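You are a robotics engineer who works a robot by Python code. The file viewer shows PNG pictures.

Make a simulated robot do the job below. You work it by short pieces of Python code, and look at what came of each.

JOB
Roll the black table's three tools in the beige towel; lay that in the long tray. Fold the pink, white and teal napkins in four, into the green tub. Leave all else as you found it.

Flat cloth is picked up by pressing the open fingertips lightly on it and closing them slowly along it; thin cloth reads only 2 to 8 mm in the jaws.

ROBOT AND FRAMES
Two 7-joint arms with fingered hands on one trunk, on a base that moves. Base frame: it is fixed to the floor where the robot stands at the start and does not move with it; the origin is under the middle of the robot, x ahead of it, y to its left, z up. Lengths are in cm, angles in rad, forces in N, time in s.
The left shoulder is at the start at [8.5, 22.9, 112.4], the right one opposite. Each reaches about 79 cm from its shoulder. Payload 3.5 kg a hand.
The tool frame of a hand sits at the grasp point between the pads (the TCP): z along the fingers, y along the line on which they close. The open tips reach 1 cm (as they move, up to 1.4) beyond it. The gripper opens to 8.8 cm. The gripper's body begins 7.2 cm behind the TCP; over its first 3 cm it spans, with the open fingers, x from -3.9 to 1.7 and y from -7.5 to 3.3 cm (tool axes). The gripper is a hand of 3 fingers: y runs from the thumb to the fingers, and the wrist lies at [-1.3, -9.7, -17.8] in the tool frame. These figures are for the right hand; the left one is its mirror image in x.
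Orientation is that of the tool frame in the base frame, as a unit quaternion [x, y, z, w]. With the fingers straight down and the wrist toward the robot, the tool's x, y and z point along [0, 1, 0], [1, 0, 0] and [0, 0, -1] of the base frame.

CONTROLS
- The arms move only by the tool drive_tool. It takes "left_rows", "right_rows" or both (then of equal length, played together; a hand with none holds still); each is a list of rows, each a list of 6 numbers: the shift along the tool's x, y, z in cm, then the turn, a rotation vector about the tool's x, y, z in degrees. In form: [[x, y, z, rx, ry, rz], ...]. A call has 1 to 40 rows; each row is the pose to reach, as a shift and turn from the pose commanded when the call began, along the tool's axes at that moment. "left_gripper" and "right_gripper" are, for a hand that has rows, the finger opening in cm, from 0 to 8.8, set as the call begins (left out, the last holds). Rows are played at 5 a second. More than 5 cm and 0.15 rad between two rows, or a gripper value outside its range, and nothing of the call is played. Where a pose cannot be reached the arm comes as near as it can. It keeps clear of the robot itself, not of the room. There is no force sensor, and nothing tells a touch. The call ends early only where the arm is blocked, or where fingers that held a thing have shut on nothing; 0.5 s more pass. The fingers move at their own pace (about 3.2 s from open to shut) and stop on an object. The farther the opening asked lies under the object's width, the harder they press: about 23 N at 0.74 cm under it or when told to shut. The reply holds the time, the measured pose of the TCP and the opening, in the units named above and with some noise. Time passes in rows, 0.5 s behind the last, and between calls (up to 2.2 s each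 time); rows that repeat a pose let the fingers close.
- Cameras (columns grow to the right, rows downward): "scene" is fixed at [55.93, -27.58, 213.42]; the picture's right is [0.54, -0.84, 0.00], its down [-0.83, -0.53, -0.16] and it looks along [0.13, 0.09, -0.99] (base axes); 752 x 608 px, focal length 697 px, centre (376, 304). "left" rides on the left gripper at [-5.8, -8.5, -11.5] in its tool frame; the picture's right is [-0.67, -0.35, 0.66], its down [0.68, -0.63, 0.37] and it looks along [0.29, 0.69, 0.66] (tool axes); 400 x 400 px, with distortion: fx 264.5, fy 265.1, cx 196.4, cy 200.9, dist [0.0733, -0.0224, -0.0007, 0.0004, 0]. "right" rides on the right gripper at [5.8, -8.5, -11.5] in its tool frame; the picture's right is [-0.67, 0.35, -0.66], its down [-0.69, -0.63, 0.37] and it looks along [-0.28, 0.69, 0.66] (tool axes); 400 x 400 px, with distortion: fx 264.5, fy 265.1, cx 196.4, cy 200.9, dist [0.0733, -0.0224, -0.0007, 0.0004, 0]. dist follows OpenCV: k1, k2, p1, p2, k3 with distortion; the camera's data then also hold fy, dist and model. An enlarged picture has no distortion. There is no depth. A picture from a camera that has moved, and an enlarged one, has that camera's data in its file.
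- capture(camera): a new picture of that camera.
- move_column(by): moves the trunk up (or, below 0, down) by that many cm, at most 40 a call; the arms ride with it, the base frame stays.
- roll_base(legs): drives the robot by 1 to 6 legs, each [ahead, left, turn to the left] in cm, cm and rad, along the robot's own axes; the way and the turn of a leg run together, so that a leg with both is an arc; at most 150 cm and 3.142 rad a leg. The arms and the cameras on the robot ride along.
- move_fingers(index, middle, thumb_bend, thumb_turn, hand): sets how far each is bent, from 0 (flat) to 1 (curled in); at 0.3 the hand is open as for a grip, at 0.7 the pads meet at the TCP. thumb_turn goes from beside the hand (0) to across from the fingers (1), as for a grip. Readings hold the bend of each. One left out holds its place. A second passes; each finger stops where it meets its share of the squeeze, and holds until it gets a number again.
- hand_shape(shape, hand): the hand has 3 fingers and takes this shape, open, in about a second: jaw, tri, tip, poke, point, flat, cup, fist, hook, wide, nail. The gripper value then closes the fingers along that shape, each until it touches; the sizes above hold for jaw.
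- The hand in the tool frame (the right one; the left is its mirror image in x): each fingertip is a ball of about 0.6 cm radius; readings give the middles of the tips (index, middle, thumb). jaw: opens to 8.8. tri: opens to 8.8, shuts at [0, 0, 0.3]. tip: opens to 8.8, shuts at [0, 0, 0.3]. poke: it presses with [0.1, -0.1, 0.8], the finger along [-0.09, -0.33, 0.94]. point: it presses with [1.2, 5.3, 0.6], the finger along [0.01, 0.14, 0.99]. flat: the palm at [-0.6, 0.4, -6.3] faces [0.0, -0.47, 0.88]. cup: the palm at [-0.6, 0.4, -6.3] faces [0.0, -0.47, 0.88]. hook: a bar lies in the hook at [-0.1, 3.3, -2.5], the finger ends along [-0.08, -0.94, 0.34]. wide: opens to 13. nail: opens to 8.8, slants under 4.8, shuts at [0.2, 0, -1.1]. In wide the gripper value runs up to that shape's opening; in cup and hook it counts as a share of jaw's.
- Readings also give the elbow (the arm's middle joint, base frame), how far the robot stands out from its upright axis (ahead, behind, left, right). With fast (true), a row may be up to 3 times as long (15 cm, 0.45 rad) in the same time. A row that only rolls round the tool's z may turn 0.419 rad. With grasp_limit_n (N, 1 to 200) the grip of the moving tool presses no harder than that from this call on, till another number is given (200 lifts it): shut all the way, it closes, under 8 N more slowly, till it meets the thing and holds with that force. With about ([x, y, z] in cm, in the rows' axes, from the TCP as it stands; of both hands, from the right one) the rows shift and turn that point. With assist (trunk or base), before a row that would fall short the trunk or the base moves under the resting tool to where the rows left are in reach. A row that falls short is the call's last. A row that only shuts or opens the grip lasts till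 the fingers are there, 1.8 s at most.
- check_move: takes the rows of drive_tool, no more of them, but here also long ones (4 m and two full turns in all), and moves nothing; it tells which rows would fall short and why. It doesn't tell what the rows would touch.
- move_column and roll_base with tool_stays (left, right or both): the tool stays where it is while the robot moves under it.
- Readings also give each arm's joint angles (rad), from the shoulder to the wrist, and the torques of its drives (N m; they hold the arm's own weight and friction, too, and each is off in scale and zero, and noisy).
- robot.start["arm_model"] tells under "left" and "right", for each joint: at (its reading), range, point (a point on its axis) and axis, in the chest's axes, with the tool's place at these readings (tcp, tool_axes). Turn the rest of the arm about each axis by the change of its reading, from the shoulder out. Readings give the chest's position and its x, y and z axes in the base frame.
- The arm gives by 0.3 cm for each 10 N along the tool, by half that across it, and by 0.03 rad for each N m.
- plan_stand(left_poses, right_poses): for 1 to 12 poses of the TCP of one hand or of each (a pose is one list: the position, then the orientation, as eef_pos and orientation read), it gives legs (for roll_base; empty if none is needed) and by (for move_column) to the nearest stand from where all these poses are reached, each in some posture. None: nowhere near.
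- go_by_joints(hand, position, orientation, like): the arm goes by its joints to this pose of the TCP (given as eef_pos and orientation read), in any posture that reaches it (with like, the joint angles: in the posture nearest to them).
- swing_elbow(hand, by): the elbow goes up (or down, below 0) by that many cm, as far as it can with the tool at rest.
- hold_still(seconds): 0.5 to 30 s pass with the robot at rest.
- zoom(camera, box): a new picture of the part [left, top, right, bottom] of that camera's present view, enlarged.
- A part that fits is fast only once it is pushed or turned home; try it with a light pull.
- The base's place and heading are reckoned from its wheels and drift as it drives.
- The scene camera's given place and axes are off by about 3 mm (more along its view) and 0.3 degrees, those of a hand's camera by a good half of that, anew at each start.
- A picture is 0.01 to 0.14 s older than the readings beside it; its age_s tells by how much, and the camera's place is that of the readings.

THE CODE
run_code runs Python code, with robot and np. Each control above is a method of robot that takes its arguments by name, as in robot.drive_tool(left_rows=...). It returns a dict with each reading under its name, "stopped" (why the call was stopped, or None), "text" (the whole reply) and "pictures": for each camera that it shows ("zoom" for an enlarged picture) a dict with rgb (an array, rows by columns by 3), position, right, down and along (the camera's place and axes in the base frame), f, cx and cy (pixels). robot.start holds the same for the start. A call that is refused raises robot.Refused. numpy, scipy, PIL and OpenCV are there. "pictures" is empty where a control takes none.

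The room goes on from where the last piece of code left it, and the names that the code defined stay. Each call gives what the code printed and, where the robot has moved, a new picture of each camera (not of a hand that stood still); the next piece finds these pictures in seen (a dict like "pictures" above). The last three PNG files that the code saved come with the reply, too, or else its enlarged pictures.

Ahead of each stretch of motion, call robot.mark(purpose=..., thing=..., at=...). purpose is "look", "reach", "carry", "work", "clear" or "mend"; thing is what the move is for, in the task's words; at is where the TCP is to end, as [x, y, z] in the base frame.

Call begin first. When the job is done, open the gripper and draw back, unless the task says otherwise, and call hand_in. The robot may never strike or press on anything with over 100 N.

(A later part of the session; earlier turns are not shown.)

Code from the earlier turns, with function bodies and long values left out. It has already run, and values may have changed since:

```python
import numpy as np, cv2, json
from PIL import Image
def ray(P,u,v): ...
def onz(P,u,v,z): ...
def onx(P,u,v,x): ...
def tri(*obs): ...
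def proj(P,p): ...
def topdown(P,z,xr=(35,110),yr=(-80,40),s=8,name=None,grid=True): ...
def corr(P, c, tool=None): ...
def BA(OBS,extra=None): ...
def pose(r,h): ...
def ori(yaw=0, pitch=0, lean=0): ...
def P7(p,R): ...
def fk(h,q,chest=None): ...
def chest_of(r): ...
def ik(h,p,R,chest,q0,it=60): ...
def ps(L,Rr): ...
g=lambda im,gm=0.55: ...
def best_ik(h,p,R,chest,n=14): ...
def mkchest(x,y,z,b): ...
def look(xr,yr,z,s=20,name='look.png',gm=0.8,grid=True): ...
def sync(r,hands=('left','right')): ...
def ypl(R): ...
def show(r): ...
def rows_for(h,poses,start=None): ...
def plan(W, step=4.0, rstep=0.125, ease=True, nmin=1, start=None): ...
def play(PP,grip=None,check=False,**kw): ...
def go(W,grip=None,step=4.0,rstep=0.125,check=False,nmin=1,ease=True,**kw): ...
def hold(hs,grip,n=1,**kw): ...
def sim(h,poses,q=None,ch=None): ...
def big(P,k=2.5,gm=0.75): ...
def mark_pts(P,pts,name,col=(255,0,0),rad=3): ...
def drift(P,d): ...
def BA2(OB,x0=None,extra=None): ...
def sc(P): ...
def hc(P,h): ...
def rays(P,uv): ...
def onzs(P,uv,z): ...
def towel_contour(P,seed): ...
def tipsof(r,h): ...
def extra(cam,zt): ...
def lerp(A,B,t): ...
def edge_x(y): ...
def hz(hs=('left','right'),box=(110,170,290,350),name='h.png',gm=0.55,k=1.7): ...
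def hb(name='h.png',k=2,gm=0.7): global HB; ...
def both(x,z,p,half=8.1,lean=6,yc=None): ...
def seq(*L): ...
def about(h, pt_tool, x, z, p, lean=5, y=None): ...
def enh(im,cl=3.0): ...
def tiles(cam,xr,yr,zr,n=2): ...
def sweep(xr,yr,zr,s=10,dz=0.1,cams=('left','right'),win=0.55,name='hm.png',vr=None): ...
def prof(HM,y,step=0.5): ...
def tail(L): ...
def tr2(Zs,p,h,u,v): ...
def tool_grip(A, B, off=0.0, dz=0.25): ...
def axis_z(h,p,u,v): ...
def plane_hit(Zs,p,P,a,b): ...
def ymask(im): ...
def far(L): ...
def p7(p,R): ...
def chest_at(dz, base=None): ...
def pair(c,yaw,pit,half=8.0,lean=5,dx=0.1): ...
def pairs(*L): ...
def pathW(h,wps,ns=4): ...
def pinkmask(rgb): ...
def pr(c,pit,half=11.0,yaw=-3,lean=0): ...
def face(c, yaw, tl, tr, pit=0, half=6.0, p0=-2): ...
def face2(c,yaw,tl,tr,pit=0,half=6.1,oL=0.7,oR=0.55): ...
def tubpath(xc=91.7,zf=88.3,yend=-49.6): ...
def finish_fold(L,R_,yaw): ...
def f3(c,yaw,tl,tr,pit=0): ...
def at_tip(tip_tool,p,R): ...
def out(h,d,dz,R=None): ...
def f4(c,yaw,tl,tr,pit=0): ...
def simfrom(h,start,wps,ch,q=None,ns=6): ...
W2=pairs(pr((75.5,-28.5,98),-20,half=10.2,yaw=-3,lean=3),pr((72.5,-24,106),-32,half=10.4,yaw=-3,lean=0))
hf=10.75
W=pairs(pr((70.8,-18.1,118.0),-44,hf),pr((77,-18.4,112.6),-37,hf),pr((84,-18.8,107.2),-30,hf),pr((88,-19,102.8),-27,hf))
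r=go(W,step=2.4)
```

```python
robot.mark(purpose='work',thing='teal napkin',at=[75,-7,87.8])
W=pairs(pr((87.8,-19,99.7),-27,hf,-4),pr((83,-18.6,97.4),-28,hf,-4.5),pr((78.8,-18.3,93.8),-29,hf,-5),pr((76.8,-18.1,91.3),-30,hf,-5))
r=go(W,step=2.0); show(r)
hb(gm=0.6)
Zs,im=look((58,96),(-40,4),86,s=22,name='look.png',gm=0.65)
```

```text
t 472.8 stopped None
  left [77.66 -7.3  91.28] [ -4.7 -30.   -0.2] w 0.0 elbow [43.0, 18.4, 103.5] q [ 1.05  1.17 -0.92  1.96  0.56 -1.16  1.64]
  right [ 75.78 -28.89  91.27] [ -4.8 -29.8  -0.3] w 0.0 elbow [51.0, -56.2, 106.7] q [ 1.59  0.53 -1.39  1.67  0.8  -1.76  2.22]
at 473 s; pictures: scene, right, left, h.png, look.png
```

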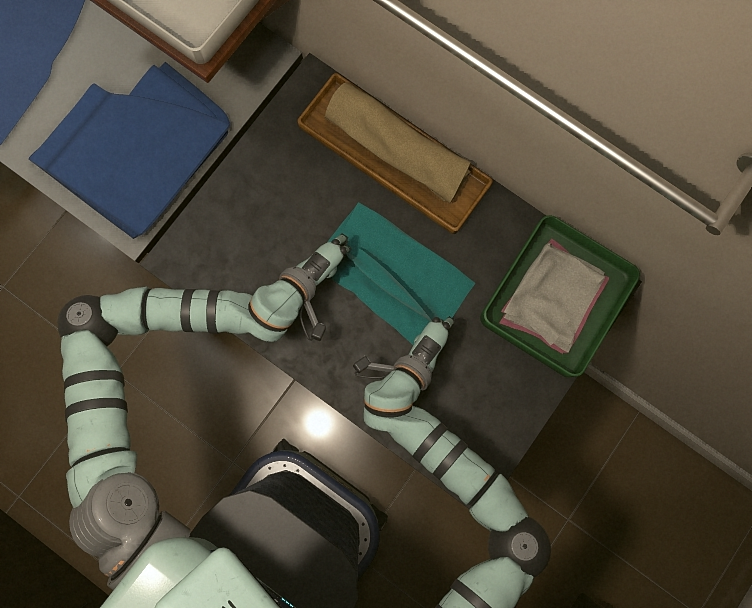

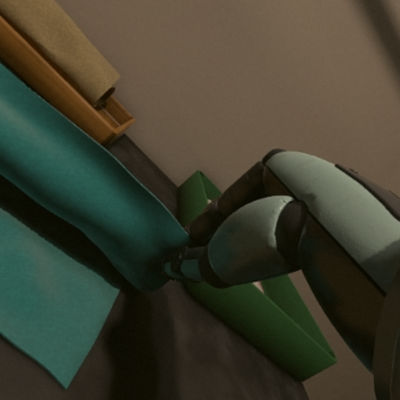

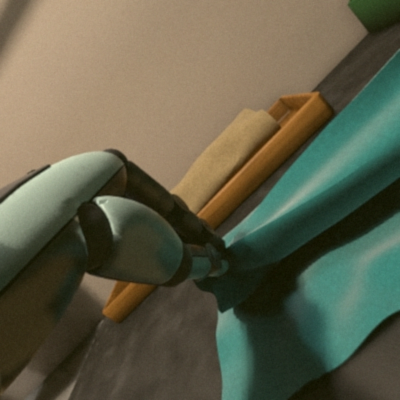

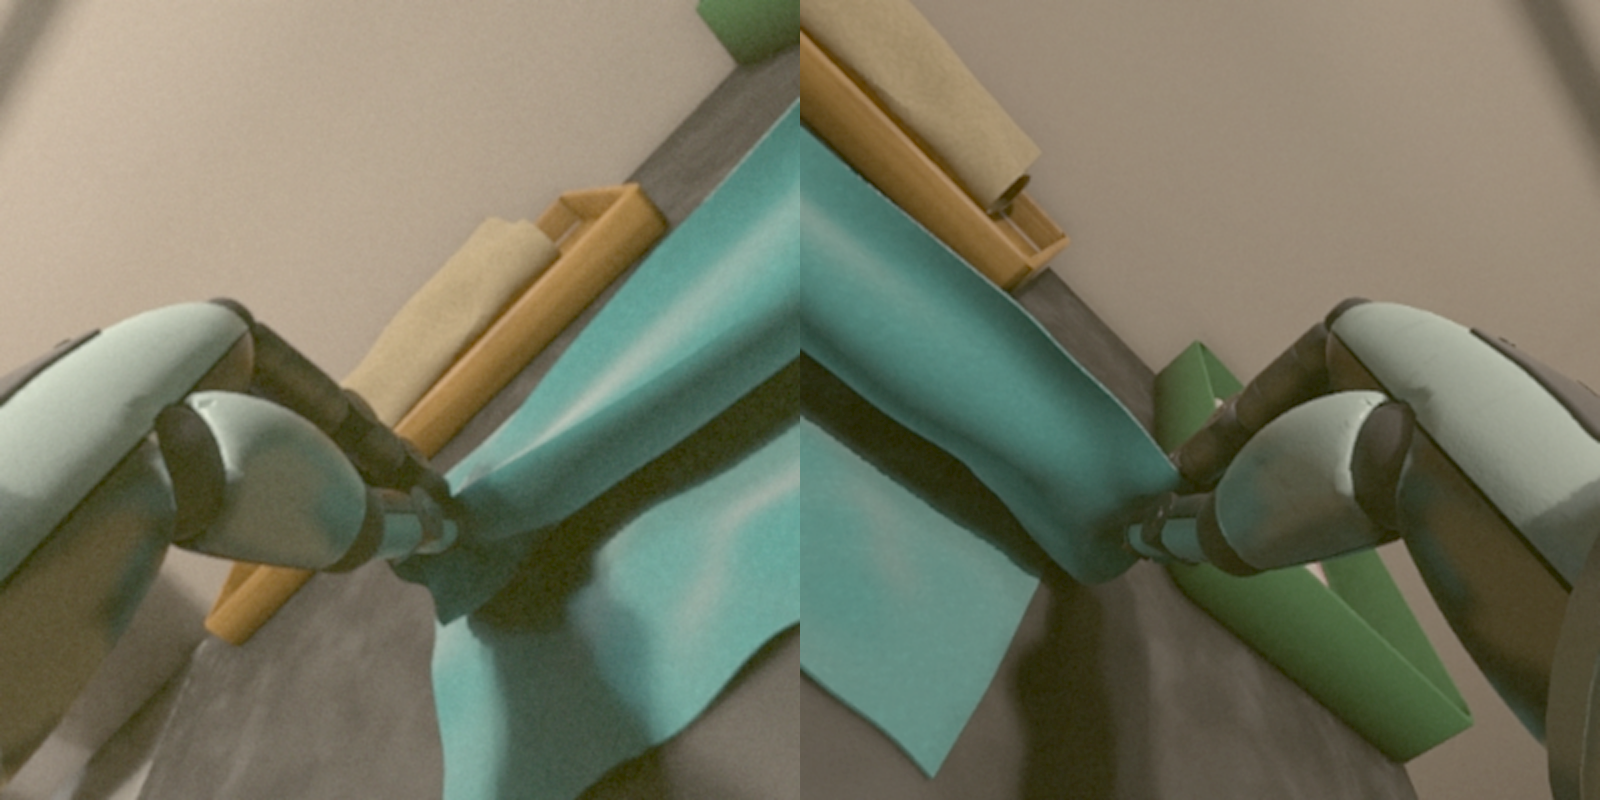

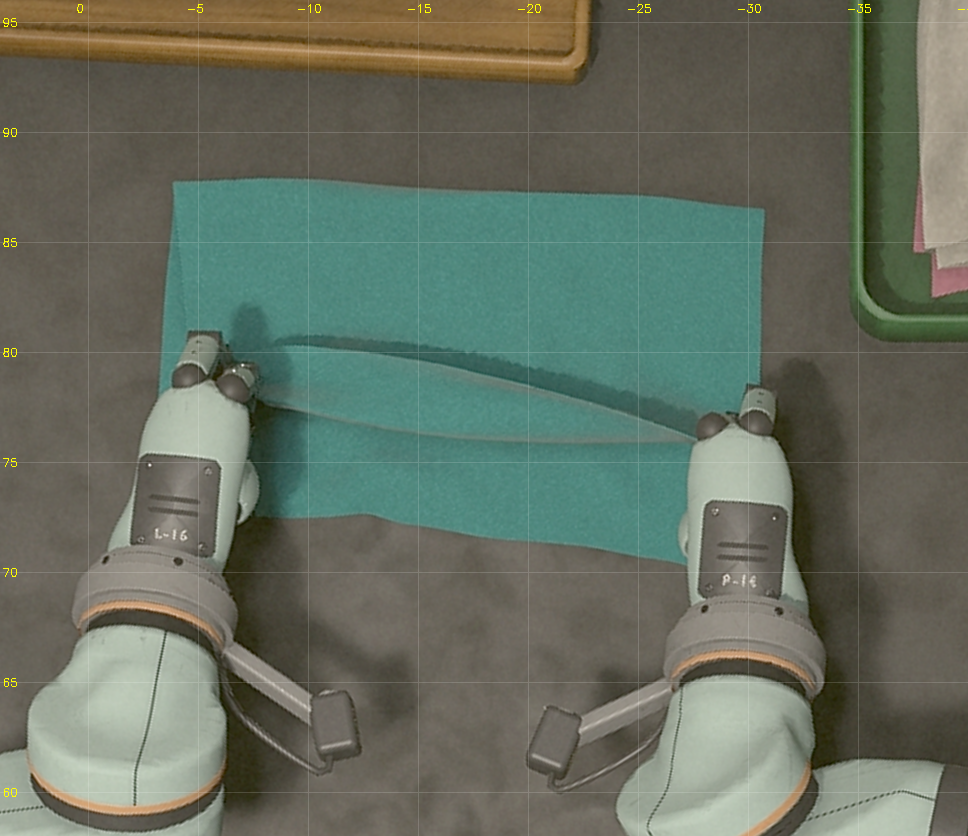

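```python
print('R corner',onz(HB['right'],133,778,85.9).round(2),'R edge',onz(HB['right'],238,580,85.9).round(2),'near',onz(HB['right'],5,670,85.9).round(2))
print('L edge',[onz(HB['left'],u,v,85.95).round(2) for u,v in [(436,625),(432,680),(444,760),(443,799)]])
print('L near',[onz(HB['left'],u,v,85.95).round(2) for u,v in [(580,799),(620,768),(680,730),(740,665),(790,628)]])
# hem position near the right fingers, in tool frame
p,R=pose(r,'right')
def inplane(P,u,v,p,R,ax=1,off=0):
    o,d=ray(P,u,v); n=R.as_matrix()[:,ax]; t=((p+off*n-o)@n)/(d@n); return R.inv().apply(o+t*d-p).round(2)
print('R hem',[inplane(HB['right'],u,v,p,R) for u,v in [(378,470),(340,425),(300,385),(250,335)]])
print('R side edge',[inplane(HB['right'],u,v,p,R) for u,v in [(335,562),(300,585)]])
p,R=pose(r,'left')
print('L',[inplane(HB['left'],u,v,p,R) for u,v in [(390,562),(405,580),(430,590),(442,623)]])
hz(box=(130,190,290,350),gm=0.5,k=2)
Zs,im=look((68,90),(-34,0),87,s=32,name='look.png',gm=0.6)
```

```text
R corner [ 70.45 -27.68  85.9 ] R edge [ 76.69 -28.84  85.9 ] near [ 71.19 -24.44  85.9 ]
L edge [array([81.04, -2.91, 85.95]), array([78.95, -2.37, 85.95]), array([76.15, -2.42, 85.95]), array([75.21, -2.2 , 85.95])]
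L near [array([73.06, -6.05, 85.95]), array([73.05, -7.19, 85.95]), array([72.93, -8.72, 85.95]), array([ 73.23, -10.47,  85.95]), array([ 73.23, -11.66,  85.95])]
R hem [array([ 0.66,  0.  , -1.38]), array([ 2.3 ,  0.  , -1.62]), array([ 3.73,  0.  , -1.66]), array([ 5.38, -0.  , -1.71])]
R side edge [array([-1.95,  0.  ,  3.72]), array([-2.55, -0.  ,  6.72])]
L [array([ 2.31, -0.  ,  1.12]), array([2.89, 0.  , 2.44]), array([ 3.08, -0.  ,  3.97]), array([ 4.6 , -0.  ,  6.43])]
at 473 s; pictures: h.png, look.png
```

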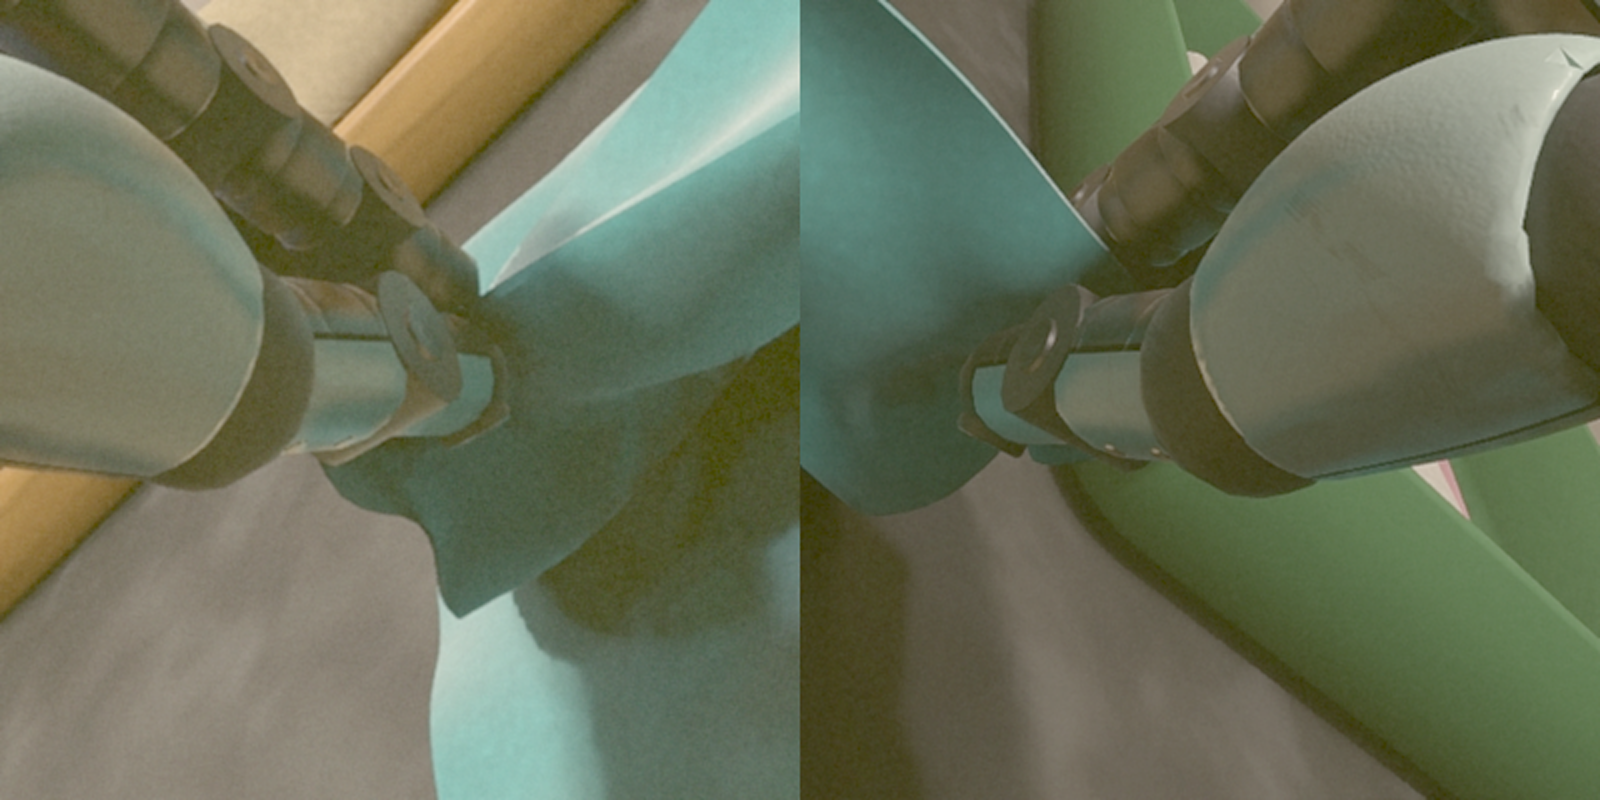

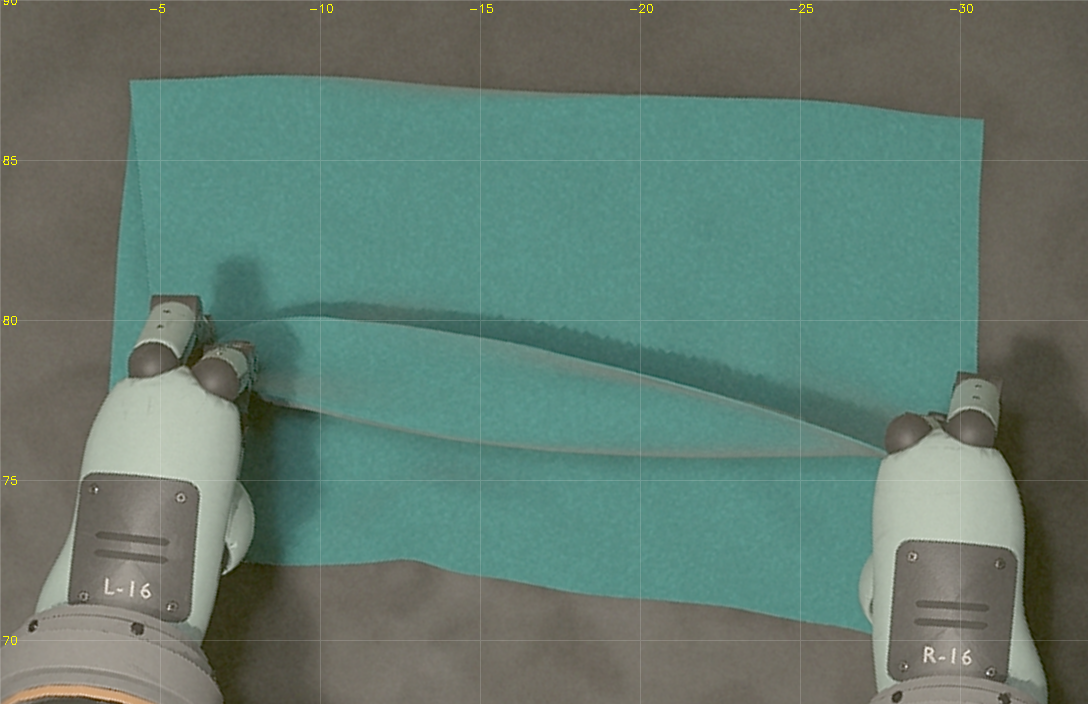

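```python
Lp=np.array([76.0,-4.9,87.8]); Rp=np.array([72.4,-26.45,87.8])
W={'left':[((77.2,-5.6,90.6),ori(-6.5,-31,0))],'right':[((74.3,-27.2,90.6),ori(-6.5,-31,0))]}
yaw=-7.5; u_=np.array([np.cos(np.radians(yaw)),np.sin(np.radians(yaw)),0]); v_=np.array([-u_[1],u_[0],0])
def two(a,dz,p,out=0,ty=0): return {'left':(Lp+a*u_+[0,0,dz]+out*v_,ori(yaw-ty,p,0)),'right':(Rp+a*u_+[0,0,dz]-out*v_,ori(yaw+ty,p,0))}
W2=pairs(two(0.45,1.5,-33),two(0,0,-35)); W={h:W[h]+W2[h] for h in W}
r=go(W,step=1.1); show(r)
hb(gm=0.55)
Zs,im=look((66,90),(-34,2),86.5,s=30,name='look.png',gm=0.6)
```

```text
t 474.6 stopped None
  left [75.85 -4.83 87.77] [ -7.4 -35.   -0.2] w 0.0 elbow [39.5, 20.5, 101.7] q [ 0.86  1.22 -0.9   1.99  0.24 -0.98  1.73]
  right [ 72.26 -26.5   87.81] [ -7.3 -35.2  -0.3] w 0.0 elbow [50.5, -53.5, 102.6] q [ 1.49  0.41 -1.44  1.69  0.71 -1.99  2.42]
at 475 s; pictures: scene, right, left, h.png, look.png
```

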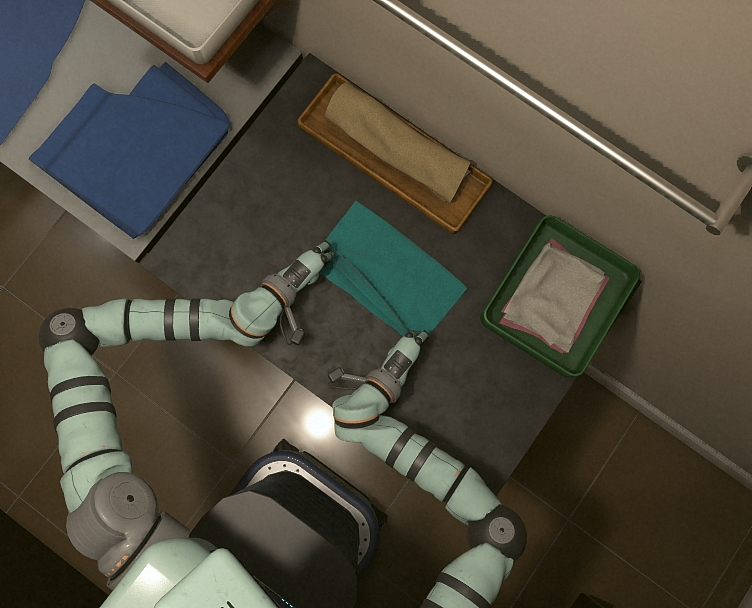

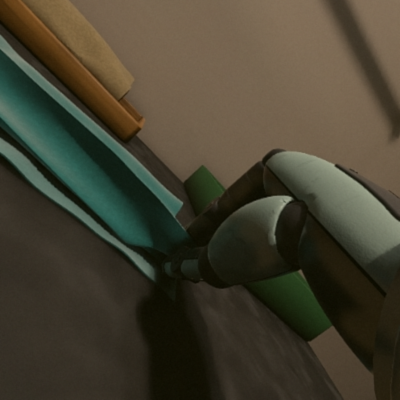

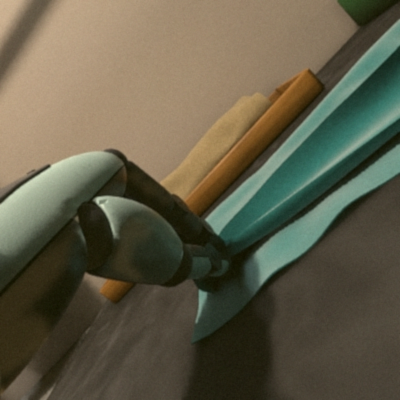

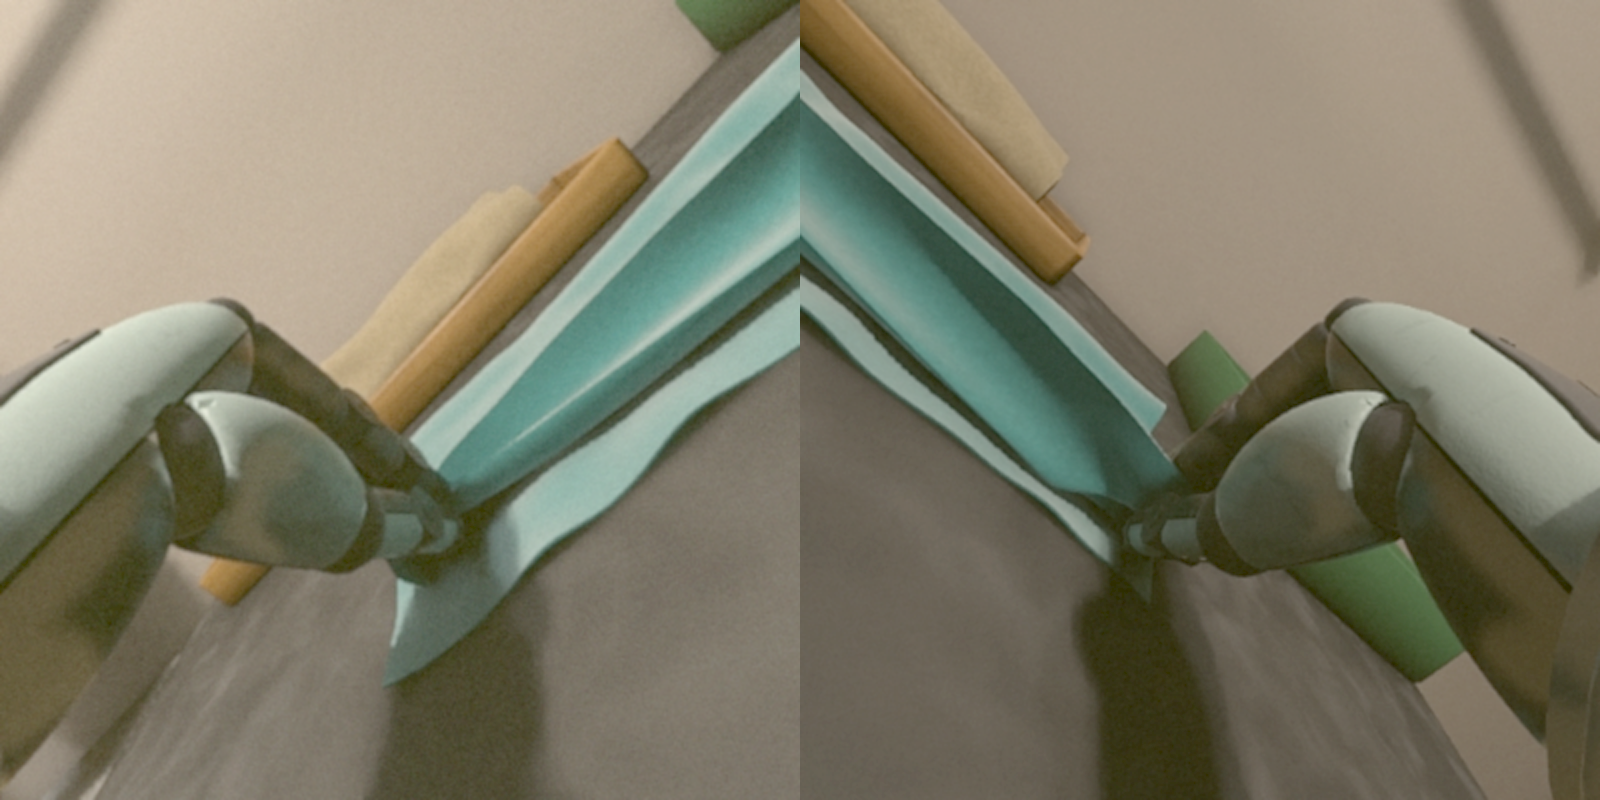

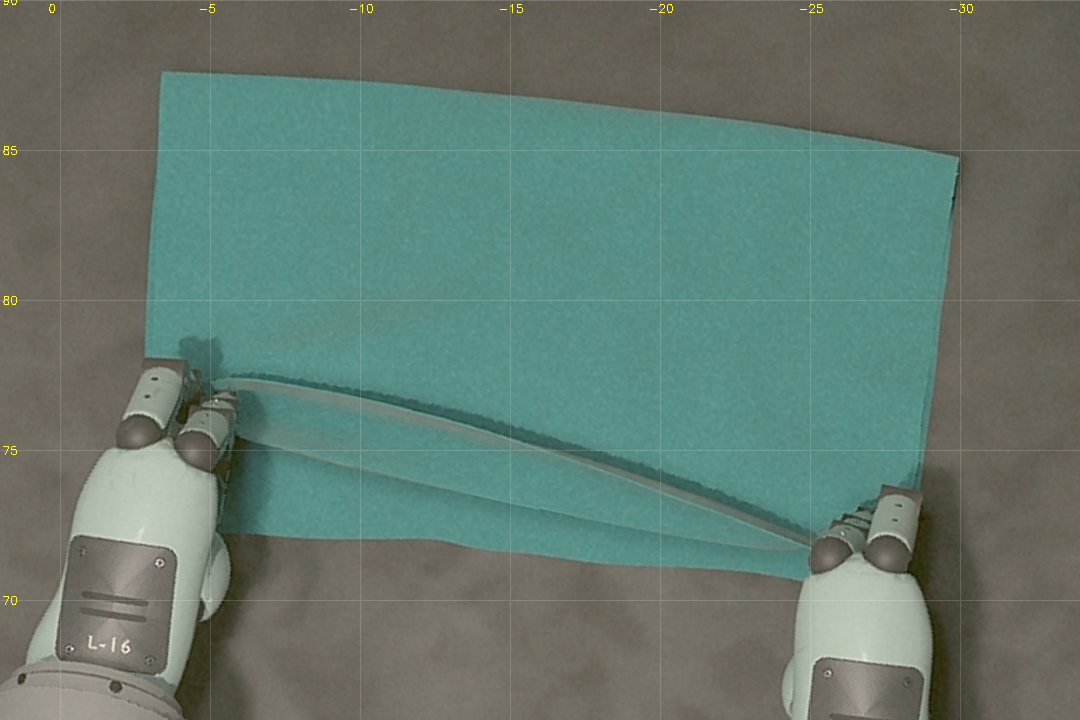

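```python
robot.mark(purpose='clear',thing='teal napkin',at=[72,-4,93])
W=pairs(two(-0.1,.15,-35),two(-.3,.3,-35)); W={'left':W['left']}
r=go(W,grip={'left':2.4},nmin=4,ease=False); show(r); print(tipsof(r,'left').round(2))
hb(gm=0.55)
Zs,im=look((66,90),(-34,2),86.5,s=30,name='look.png',gm=0.6)
```

```text
t 475.8 stopped None
  left [75.65 -4.75 88.06] [ -7.5 -35.   -0. ] w 2.58 elbow [39.4, 20.6, 101.9] q [ 0.86  1.23 -0.89  2.    0.25 -0.98  1.73]
  right [ 72.26 -26.51  87.81] [ -7.3 -35.2  -0.3] w 0.0 elbow [50.5, -53.5, 102.6] q [ 1.49  0.41 -1.44  1.69  0.71 -1.99  2.42]
[[77.21 -5.45 88.89]
 [77.34 -4.07 88.81]
 [74.28 -4.55 86.91]]
at 476 s; pictures: scene, left, h.png, look.png
```

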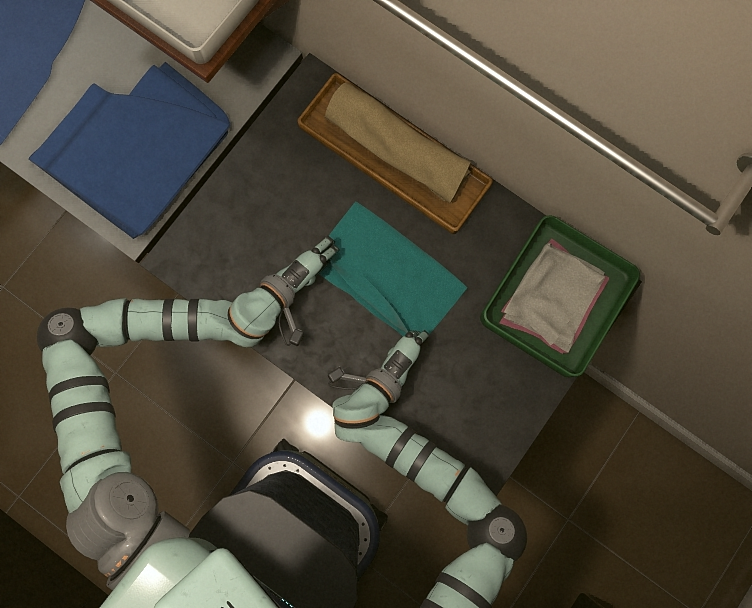

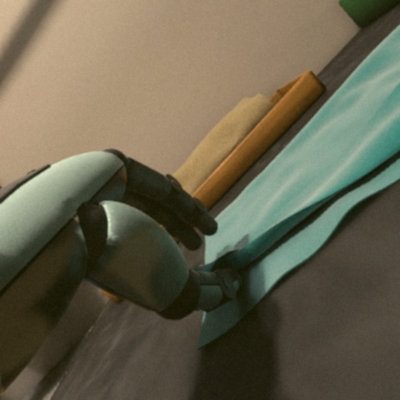

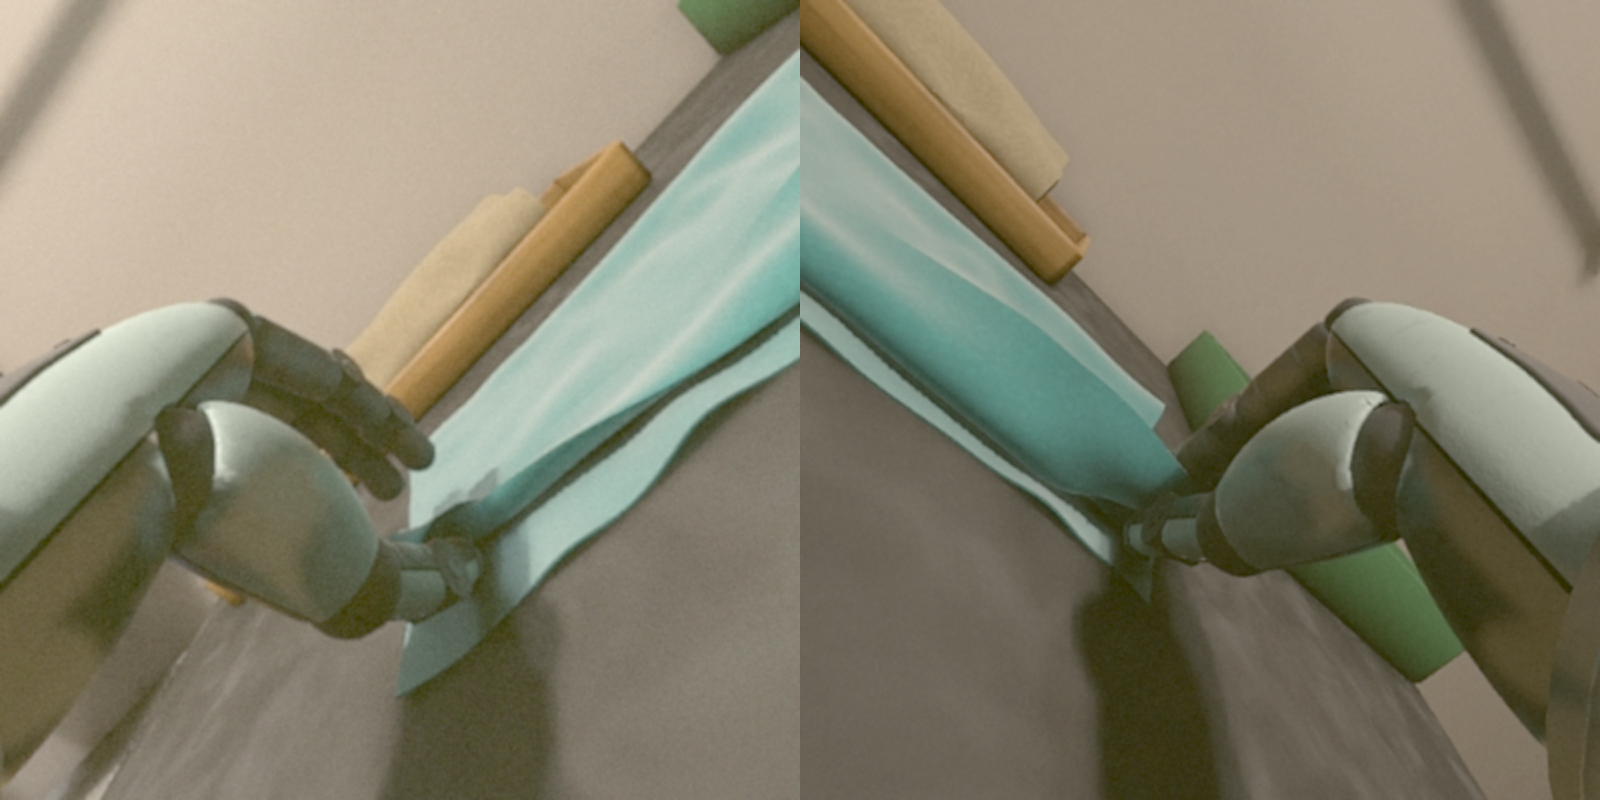

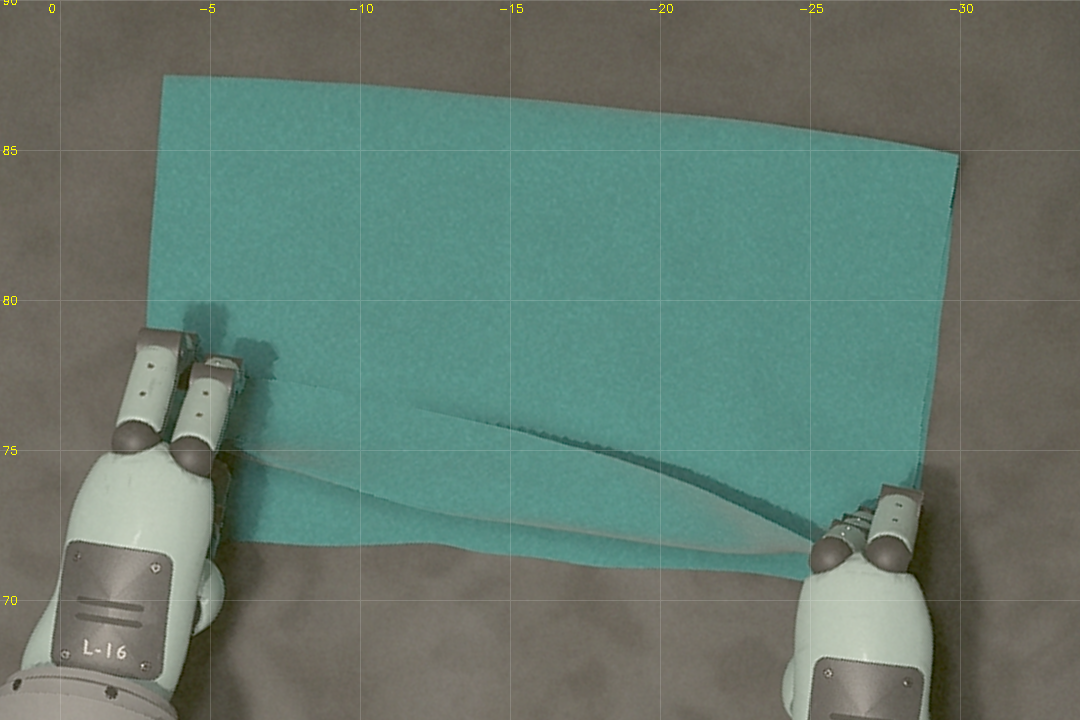

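```python
ims=[g(robot.zoom(camera=h,box=b)['pictures']['zoom']['rgb'],0.55) for h,b in (('left',[185,150,385,350]),('right',[20,130,220,330]))]
Image.fromarray(cv2.resize(np.hstack(ims),None,fx=2.1,fy=2.1,interpolation=cv2.INTER_CUBIC)).save('h.png')
HM=sweep((68,89),(-31,-1),(85.3,89.8),s=12,dz=0.1,name='hm.png')
for y in (-8,-12,-16,-20,-23): prof(HM,y,0.7)
Zs,im=look((68,80),(-30,-2),87,s=40,name='look.png',gm=0.6)
```

```text
y -8 71.4:87.8 72.1:86.4 72.8:86.4 73.4:86.5 74.1:86.5 74.8:87.3 75.4:87.3 76.1:87.2 85.4:89.6 86.1:87.2 86.8:87.2 87.4:87.2 88.1:86.2
y -12 72.1:88.0 72.8:86.6 73.4:86.7 74.1:86.7 86.1:86.2 86.8:86.2 87.4:86.2 88.1:86.3
y -16 71.4:89.7 72.1:89.7 74.8:89.4 84.8:89.7 85.4:89.6 86.1:87.1 86.8:87.1 87.4:86.4 88.8:86.8
y -20 70.8:86.8 71.4:85.6 72.1:86.7 72.8:86.7 74.8:85.3 75.4:85.3 76.1:85.3 85.4:86.7 86.1:86.7 86.8:86.7 88.8:89.4
y -23 68.1:89.0 68.8:89.0 70.1:89.6 70.8:86.3 71.4:85.8 84.8:86.9 85.4:86.9 86.1:87.0 86.8:87.0 87.4:87.0
at 476 s; pictures: h.png, hm.png, look.png
```

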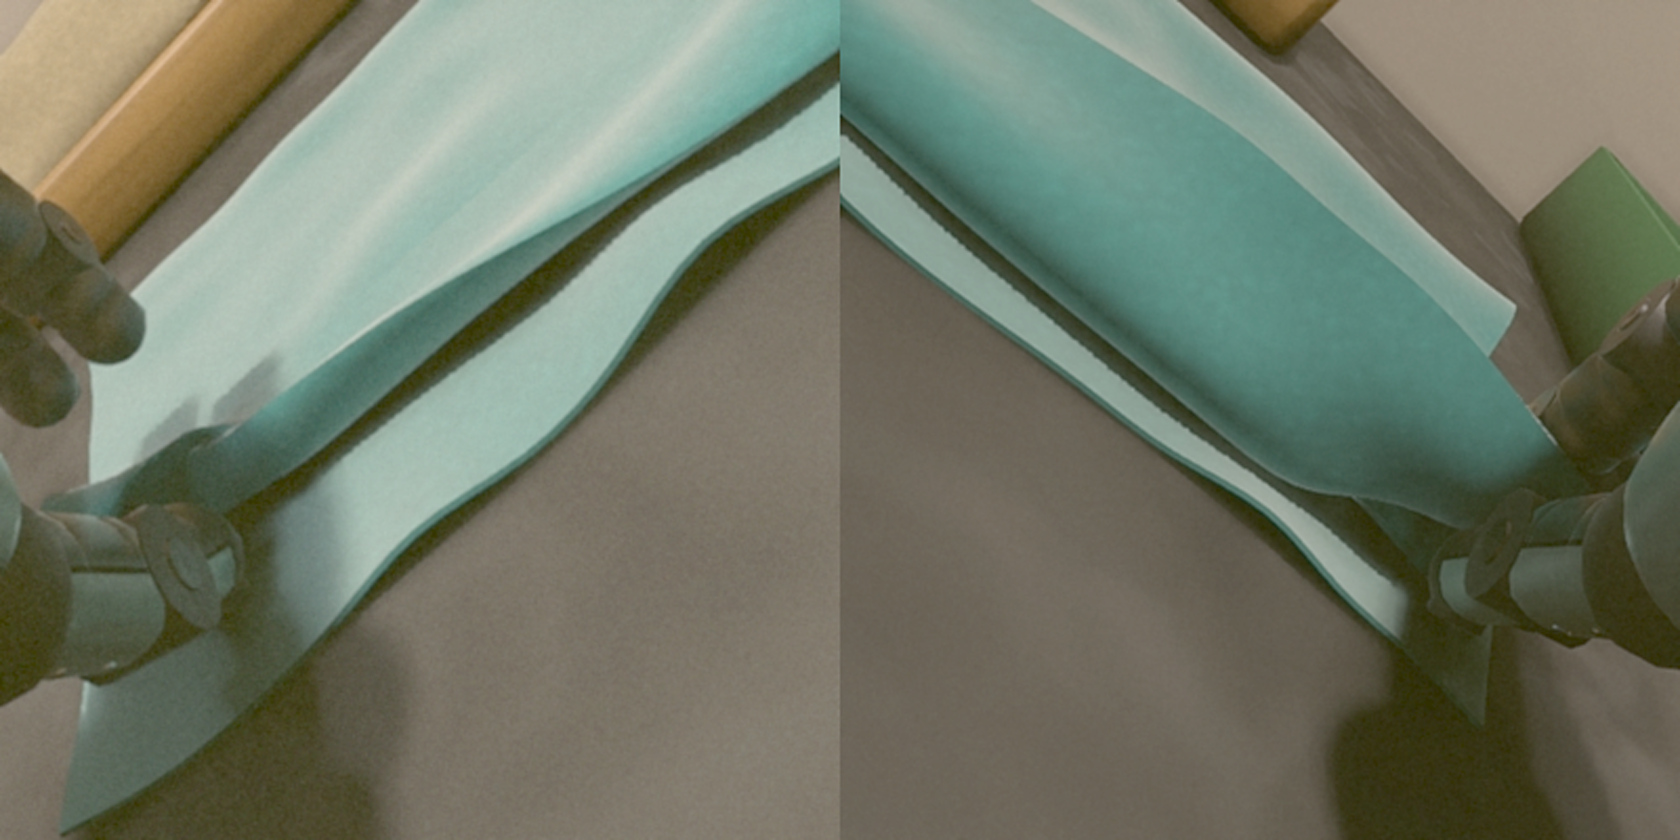

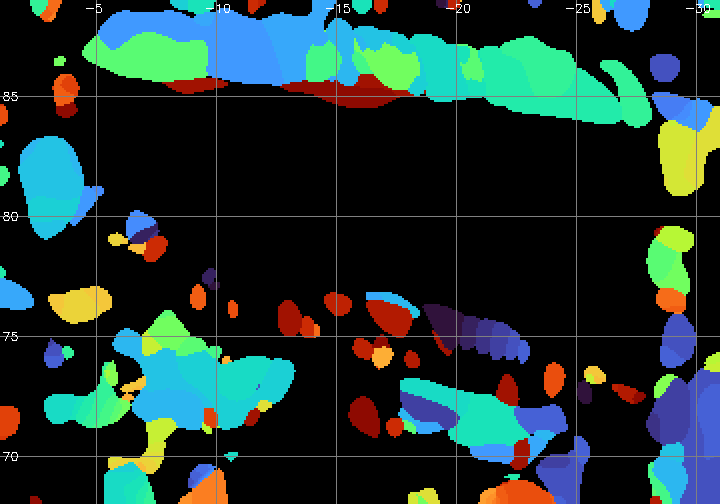

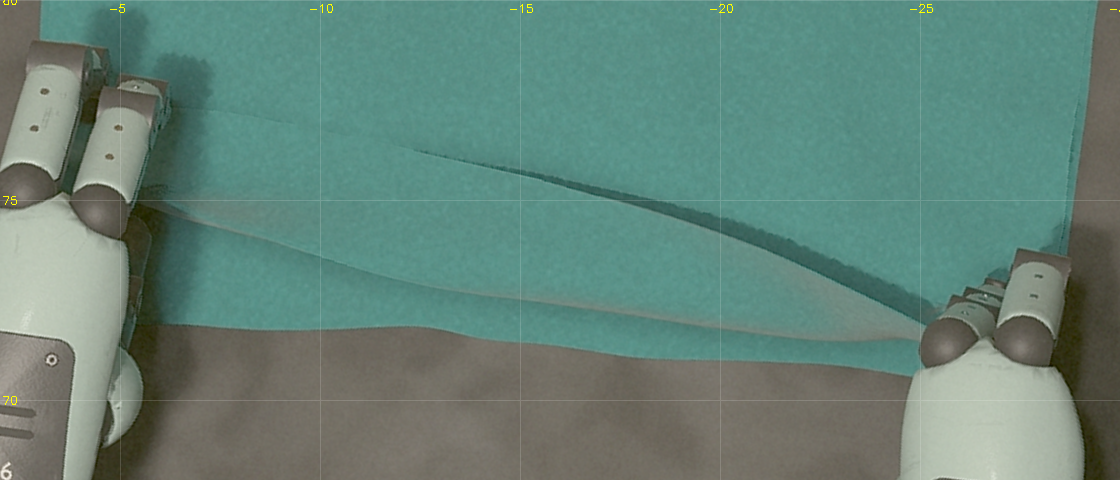

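```python
robot.mark(purpose='mend',thing='teal napkin',at=[74.3,-15,87.3])
W={'left':[((75.2,-5.0,90.0),ori(-10,-28,0)),((74.6,-10,91.0),ori(-24,-8,-3)),((74.35,-14.5,89.6),ori(-34,5,-4)),((74.3,-15,87.7),ori(-35,7,-4))]}
sim('left',pathW('left',W['left']))
r=go(W,grip={'left':4.5},step=1.8); show(r); print(tipsof(r,'left').round(2))
hb(gm=0.6)
Zs,im=look((66,84),(-31,0),87,s=32,name='look.png',gm=0.6)
```

```text
left q [ 1.5   1.   -1.27  1.53  1.74 -1.11  0.66] margin 0.51 err 0.02 elbow [ 50.  12. 109.] wrist [ 70.  -9. 106.] reach 46.3
t 478.2 stopped None
  left [ 74.21 -14.83  87.68] [-35.    6.7  -4.1] w 4.44 elbow [49.3, 12.2, 109.7] q [ 1.5   1.03 -1.26  1.57  1.74 -1.1   0.67]
  right [ 72.26 -26.52  87.82] [ -7.3 -35.2  -0.3] w 0.0 elbow [50.5, -53.5, 102.5] q [ 1.49  0.41 -1.44  1.69  0.72 -2.    2.42]
[[ 76.17 -16.82  87.17]
 [ 76.94 -15.7   87.04]
 [ 71.7  -13.15  87.79]]
at 478 s; pictures: scene, left, h.png, look.png
```

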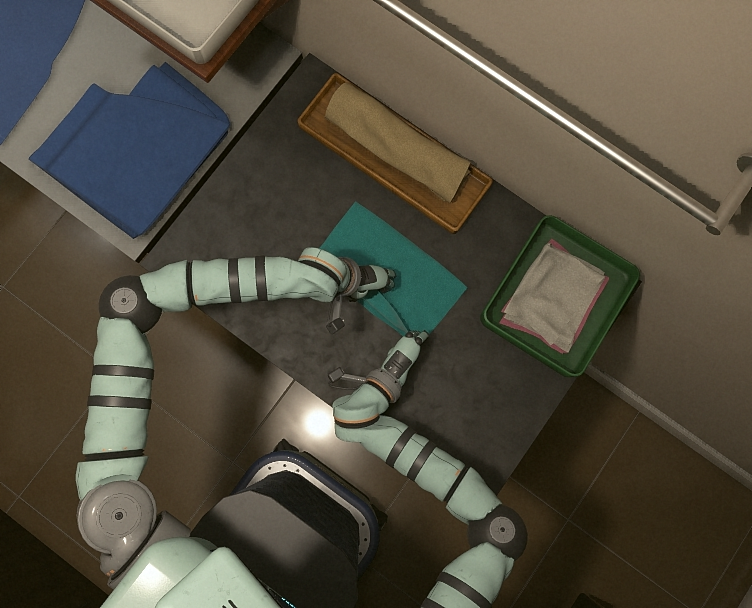

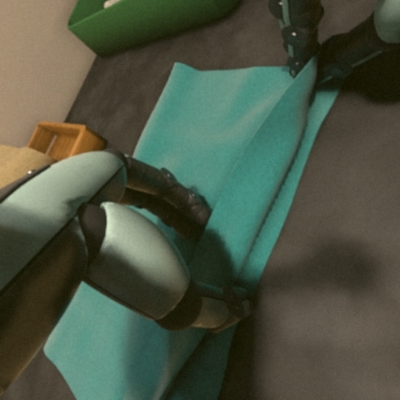

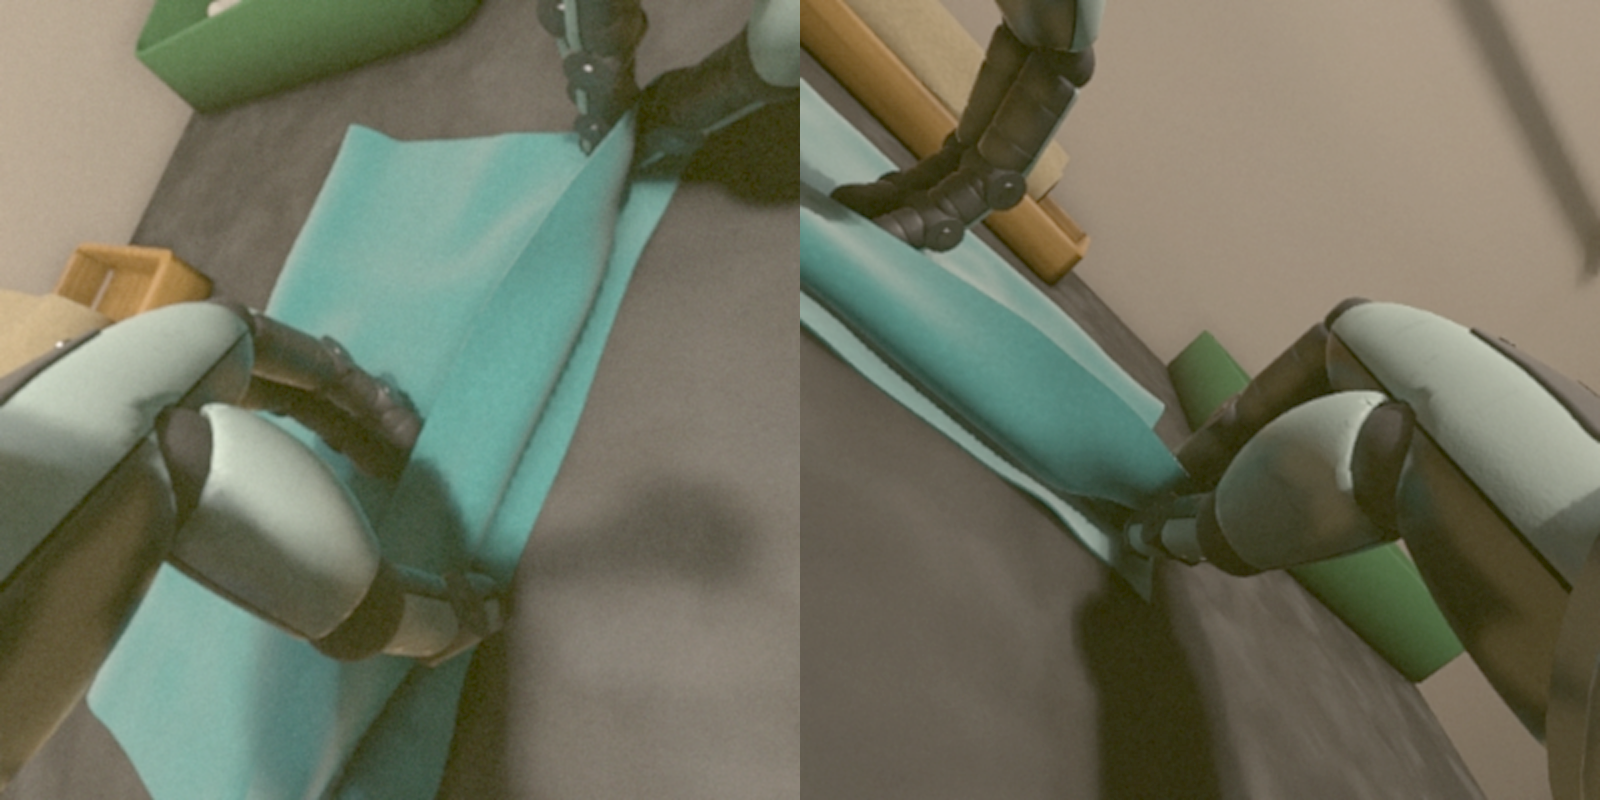

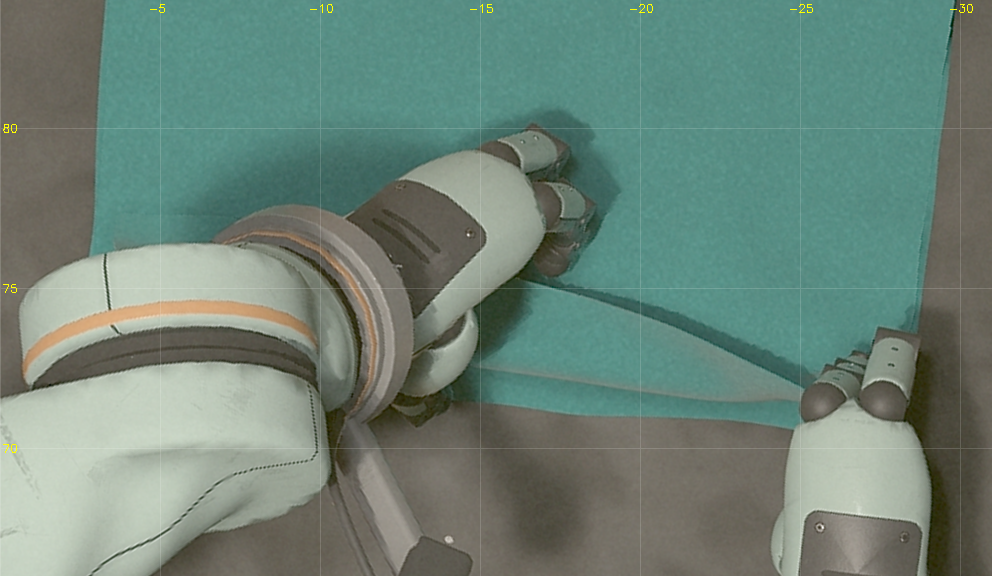

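```python
robot.mark(purpose='mend',thing='teal napkin',at=[74.3,-5,88])
W={'left':[((73.5,-14.3,87.65),ori(-33,5,-4)),((72.7,-13.5,87.95),ori(-28,0,-3))]}
r=go(W,grip={'left':1.3},nmin=6,ease=False); show(r); print(tipsof(r,'left').round(2))
hb(gm=0.6)
Zs,im=look((66,84),(-31,0),87,s=32,name='look.png',gm=0.6)
```

```text
t 479.9 stopped None
  left [ 72.57 -13.38  87.98] [-28.   -0.2  -3. ] w 1.36 elbow [46.9, 15.4, 109.9] q [ 1.44  1.15 -1.26  1.79  1.46 -1.01  0.96]
  right [ 72.25 -26.51  87.81] [ -7.3 -35.2  -0.3] w 0.0 elbow [50.5, -53.5, 102.5] q [ 1.49  0.41 -1.44  1.69  0.72 -2.    2.42]
[[ 73.33 -14.32  87.74]
 [ 74.07 -13.24  87.68]
 [ 71.62 -12.87  87.74]]
at 480 s; pictures: scene, left, h.png, look.png
```

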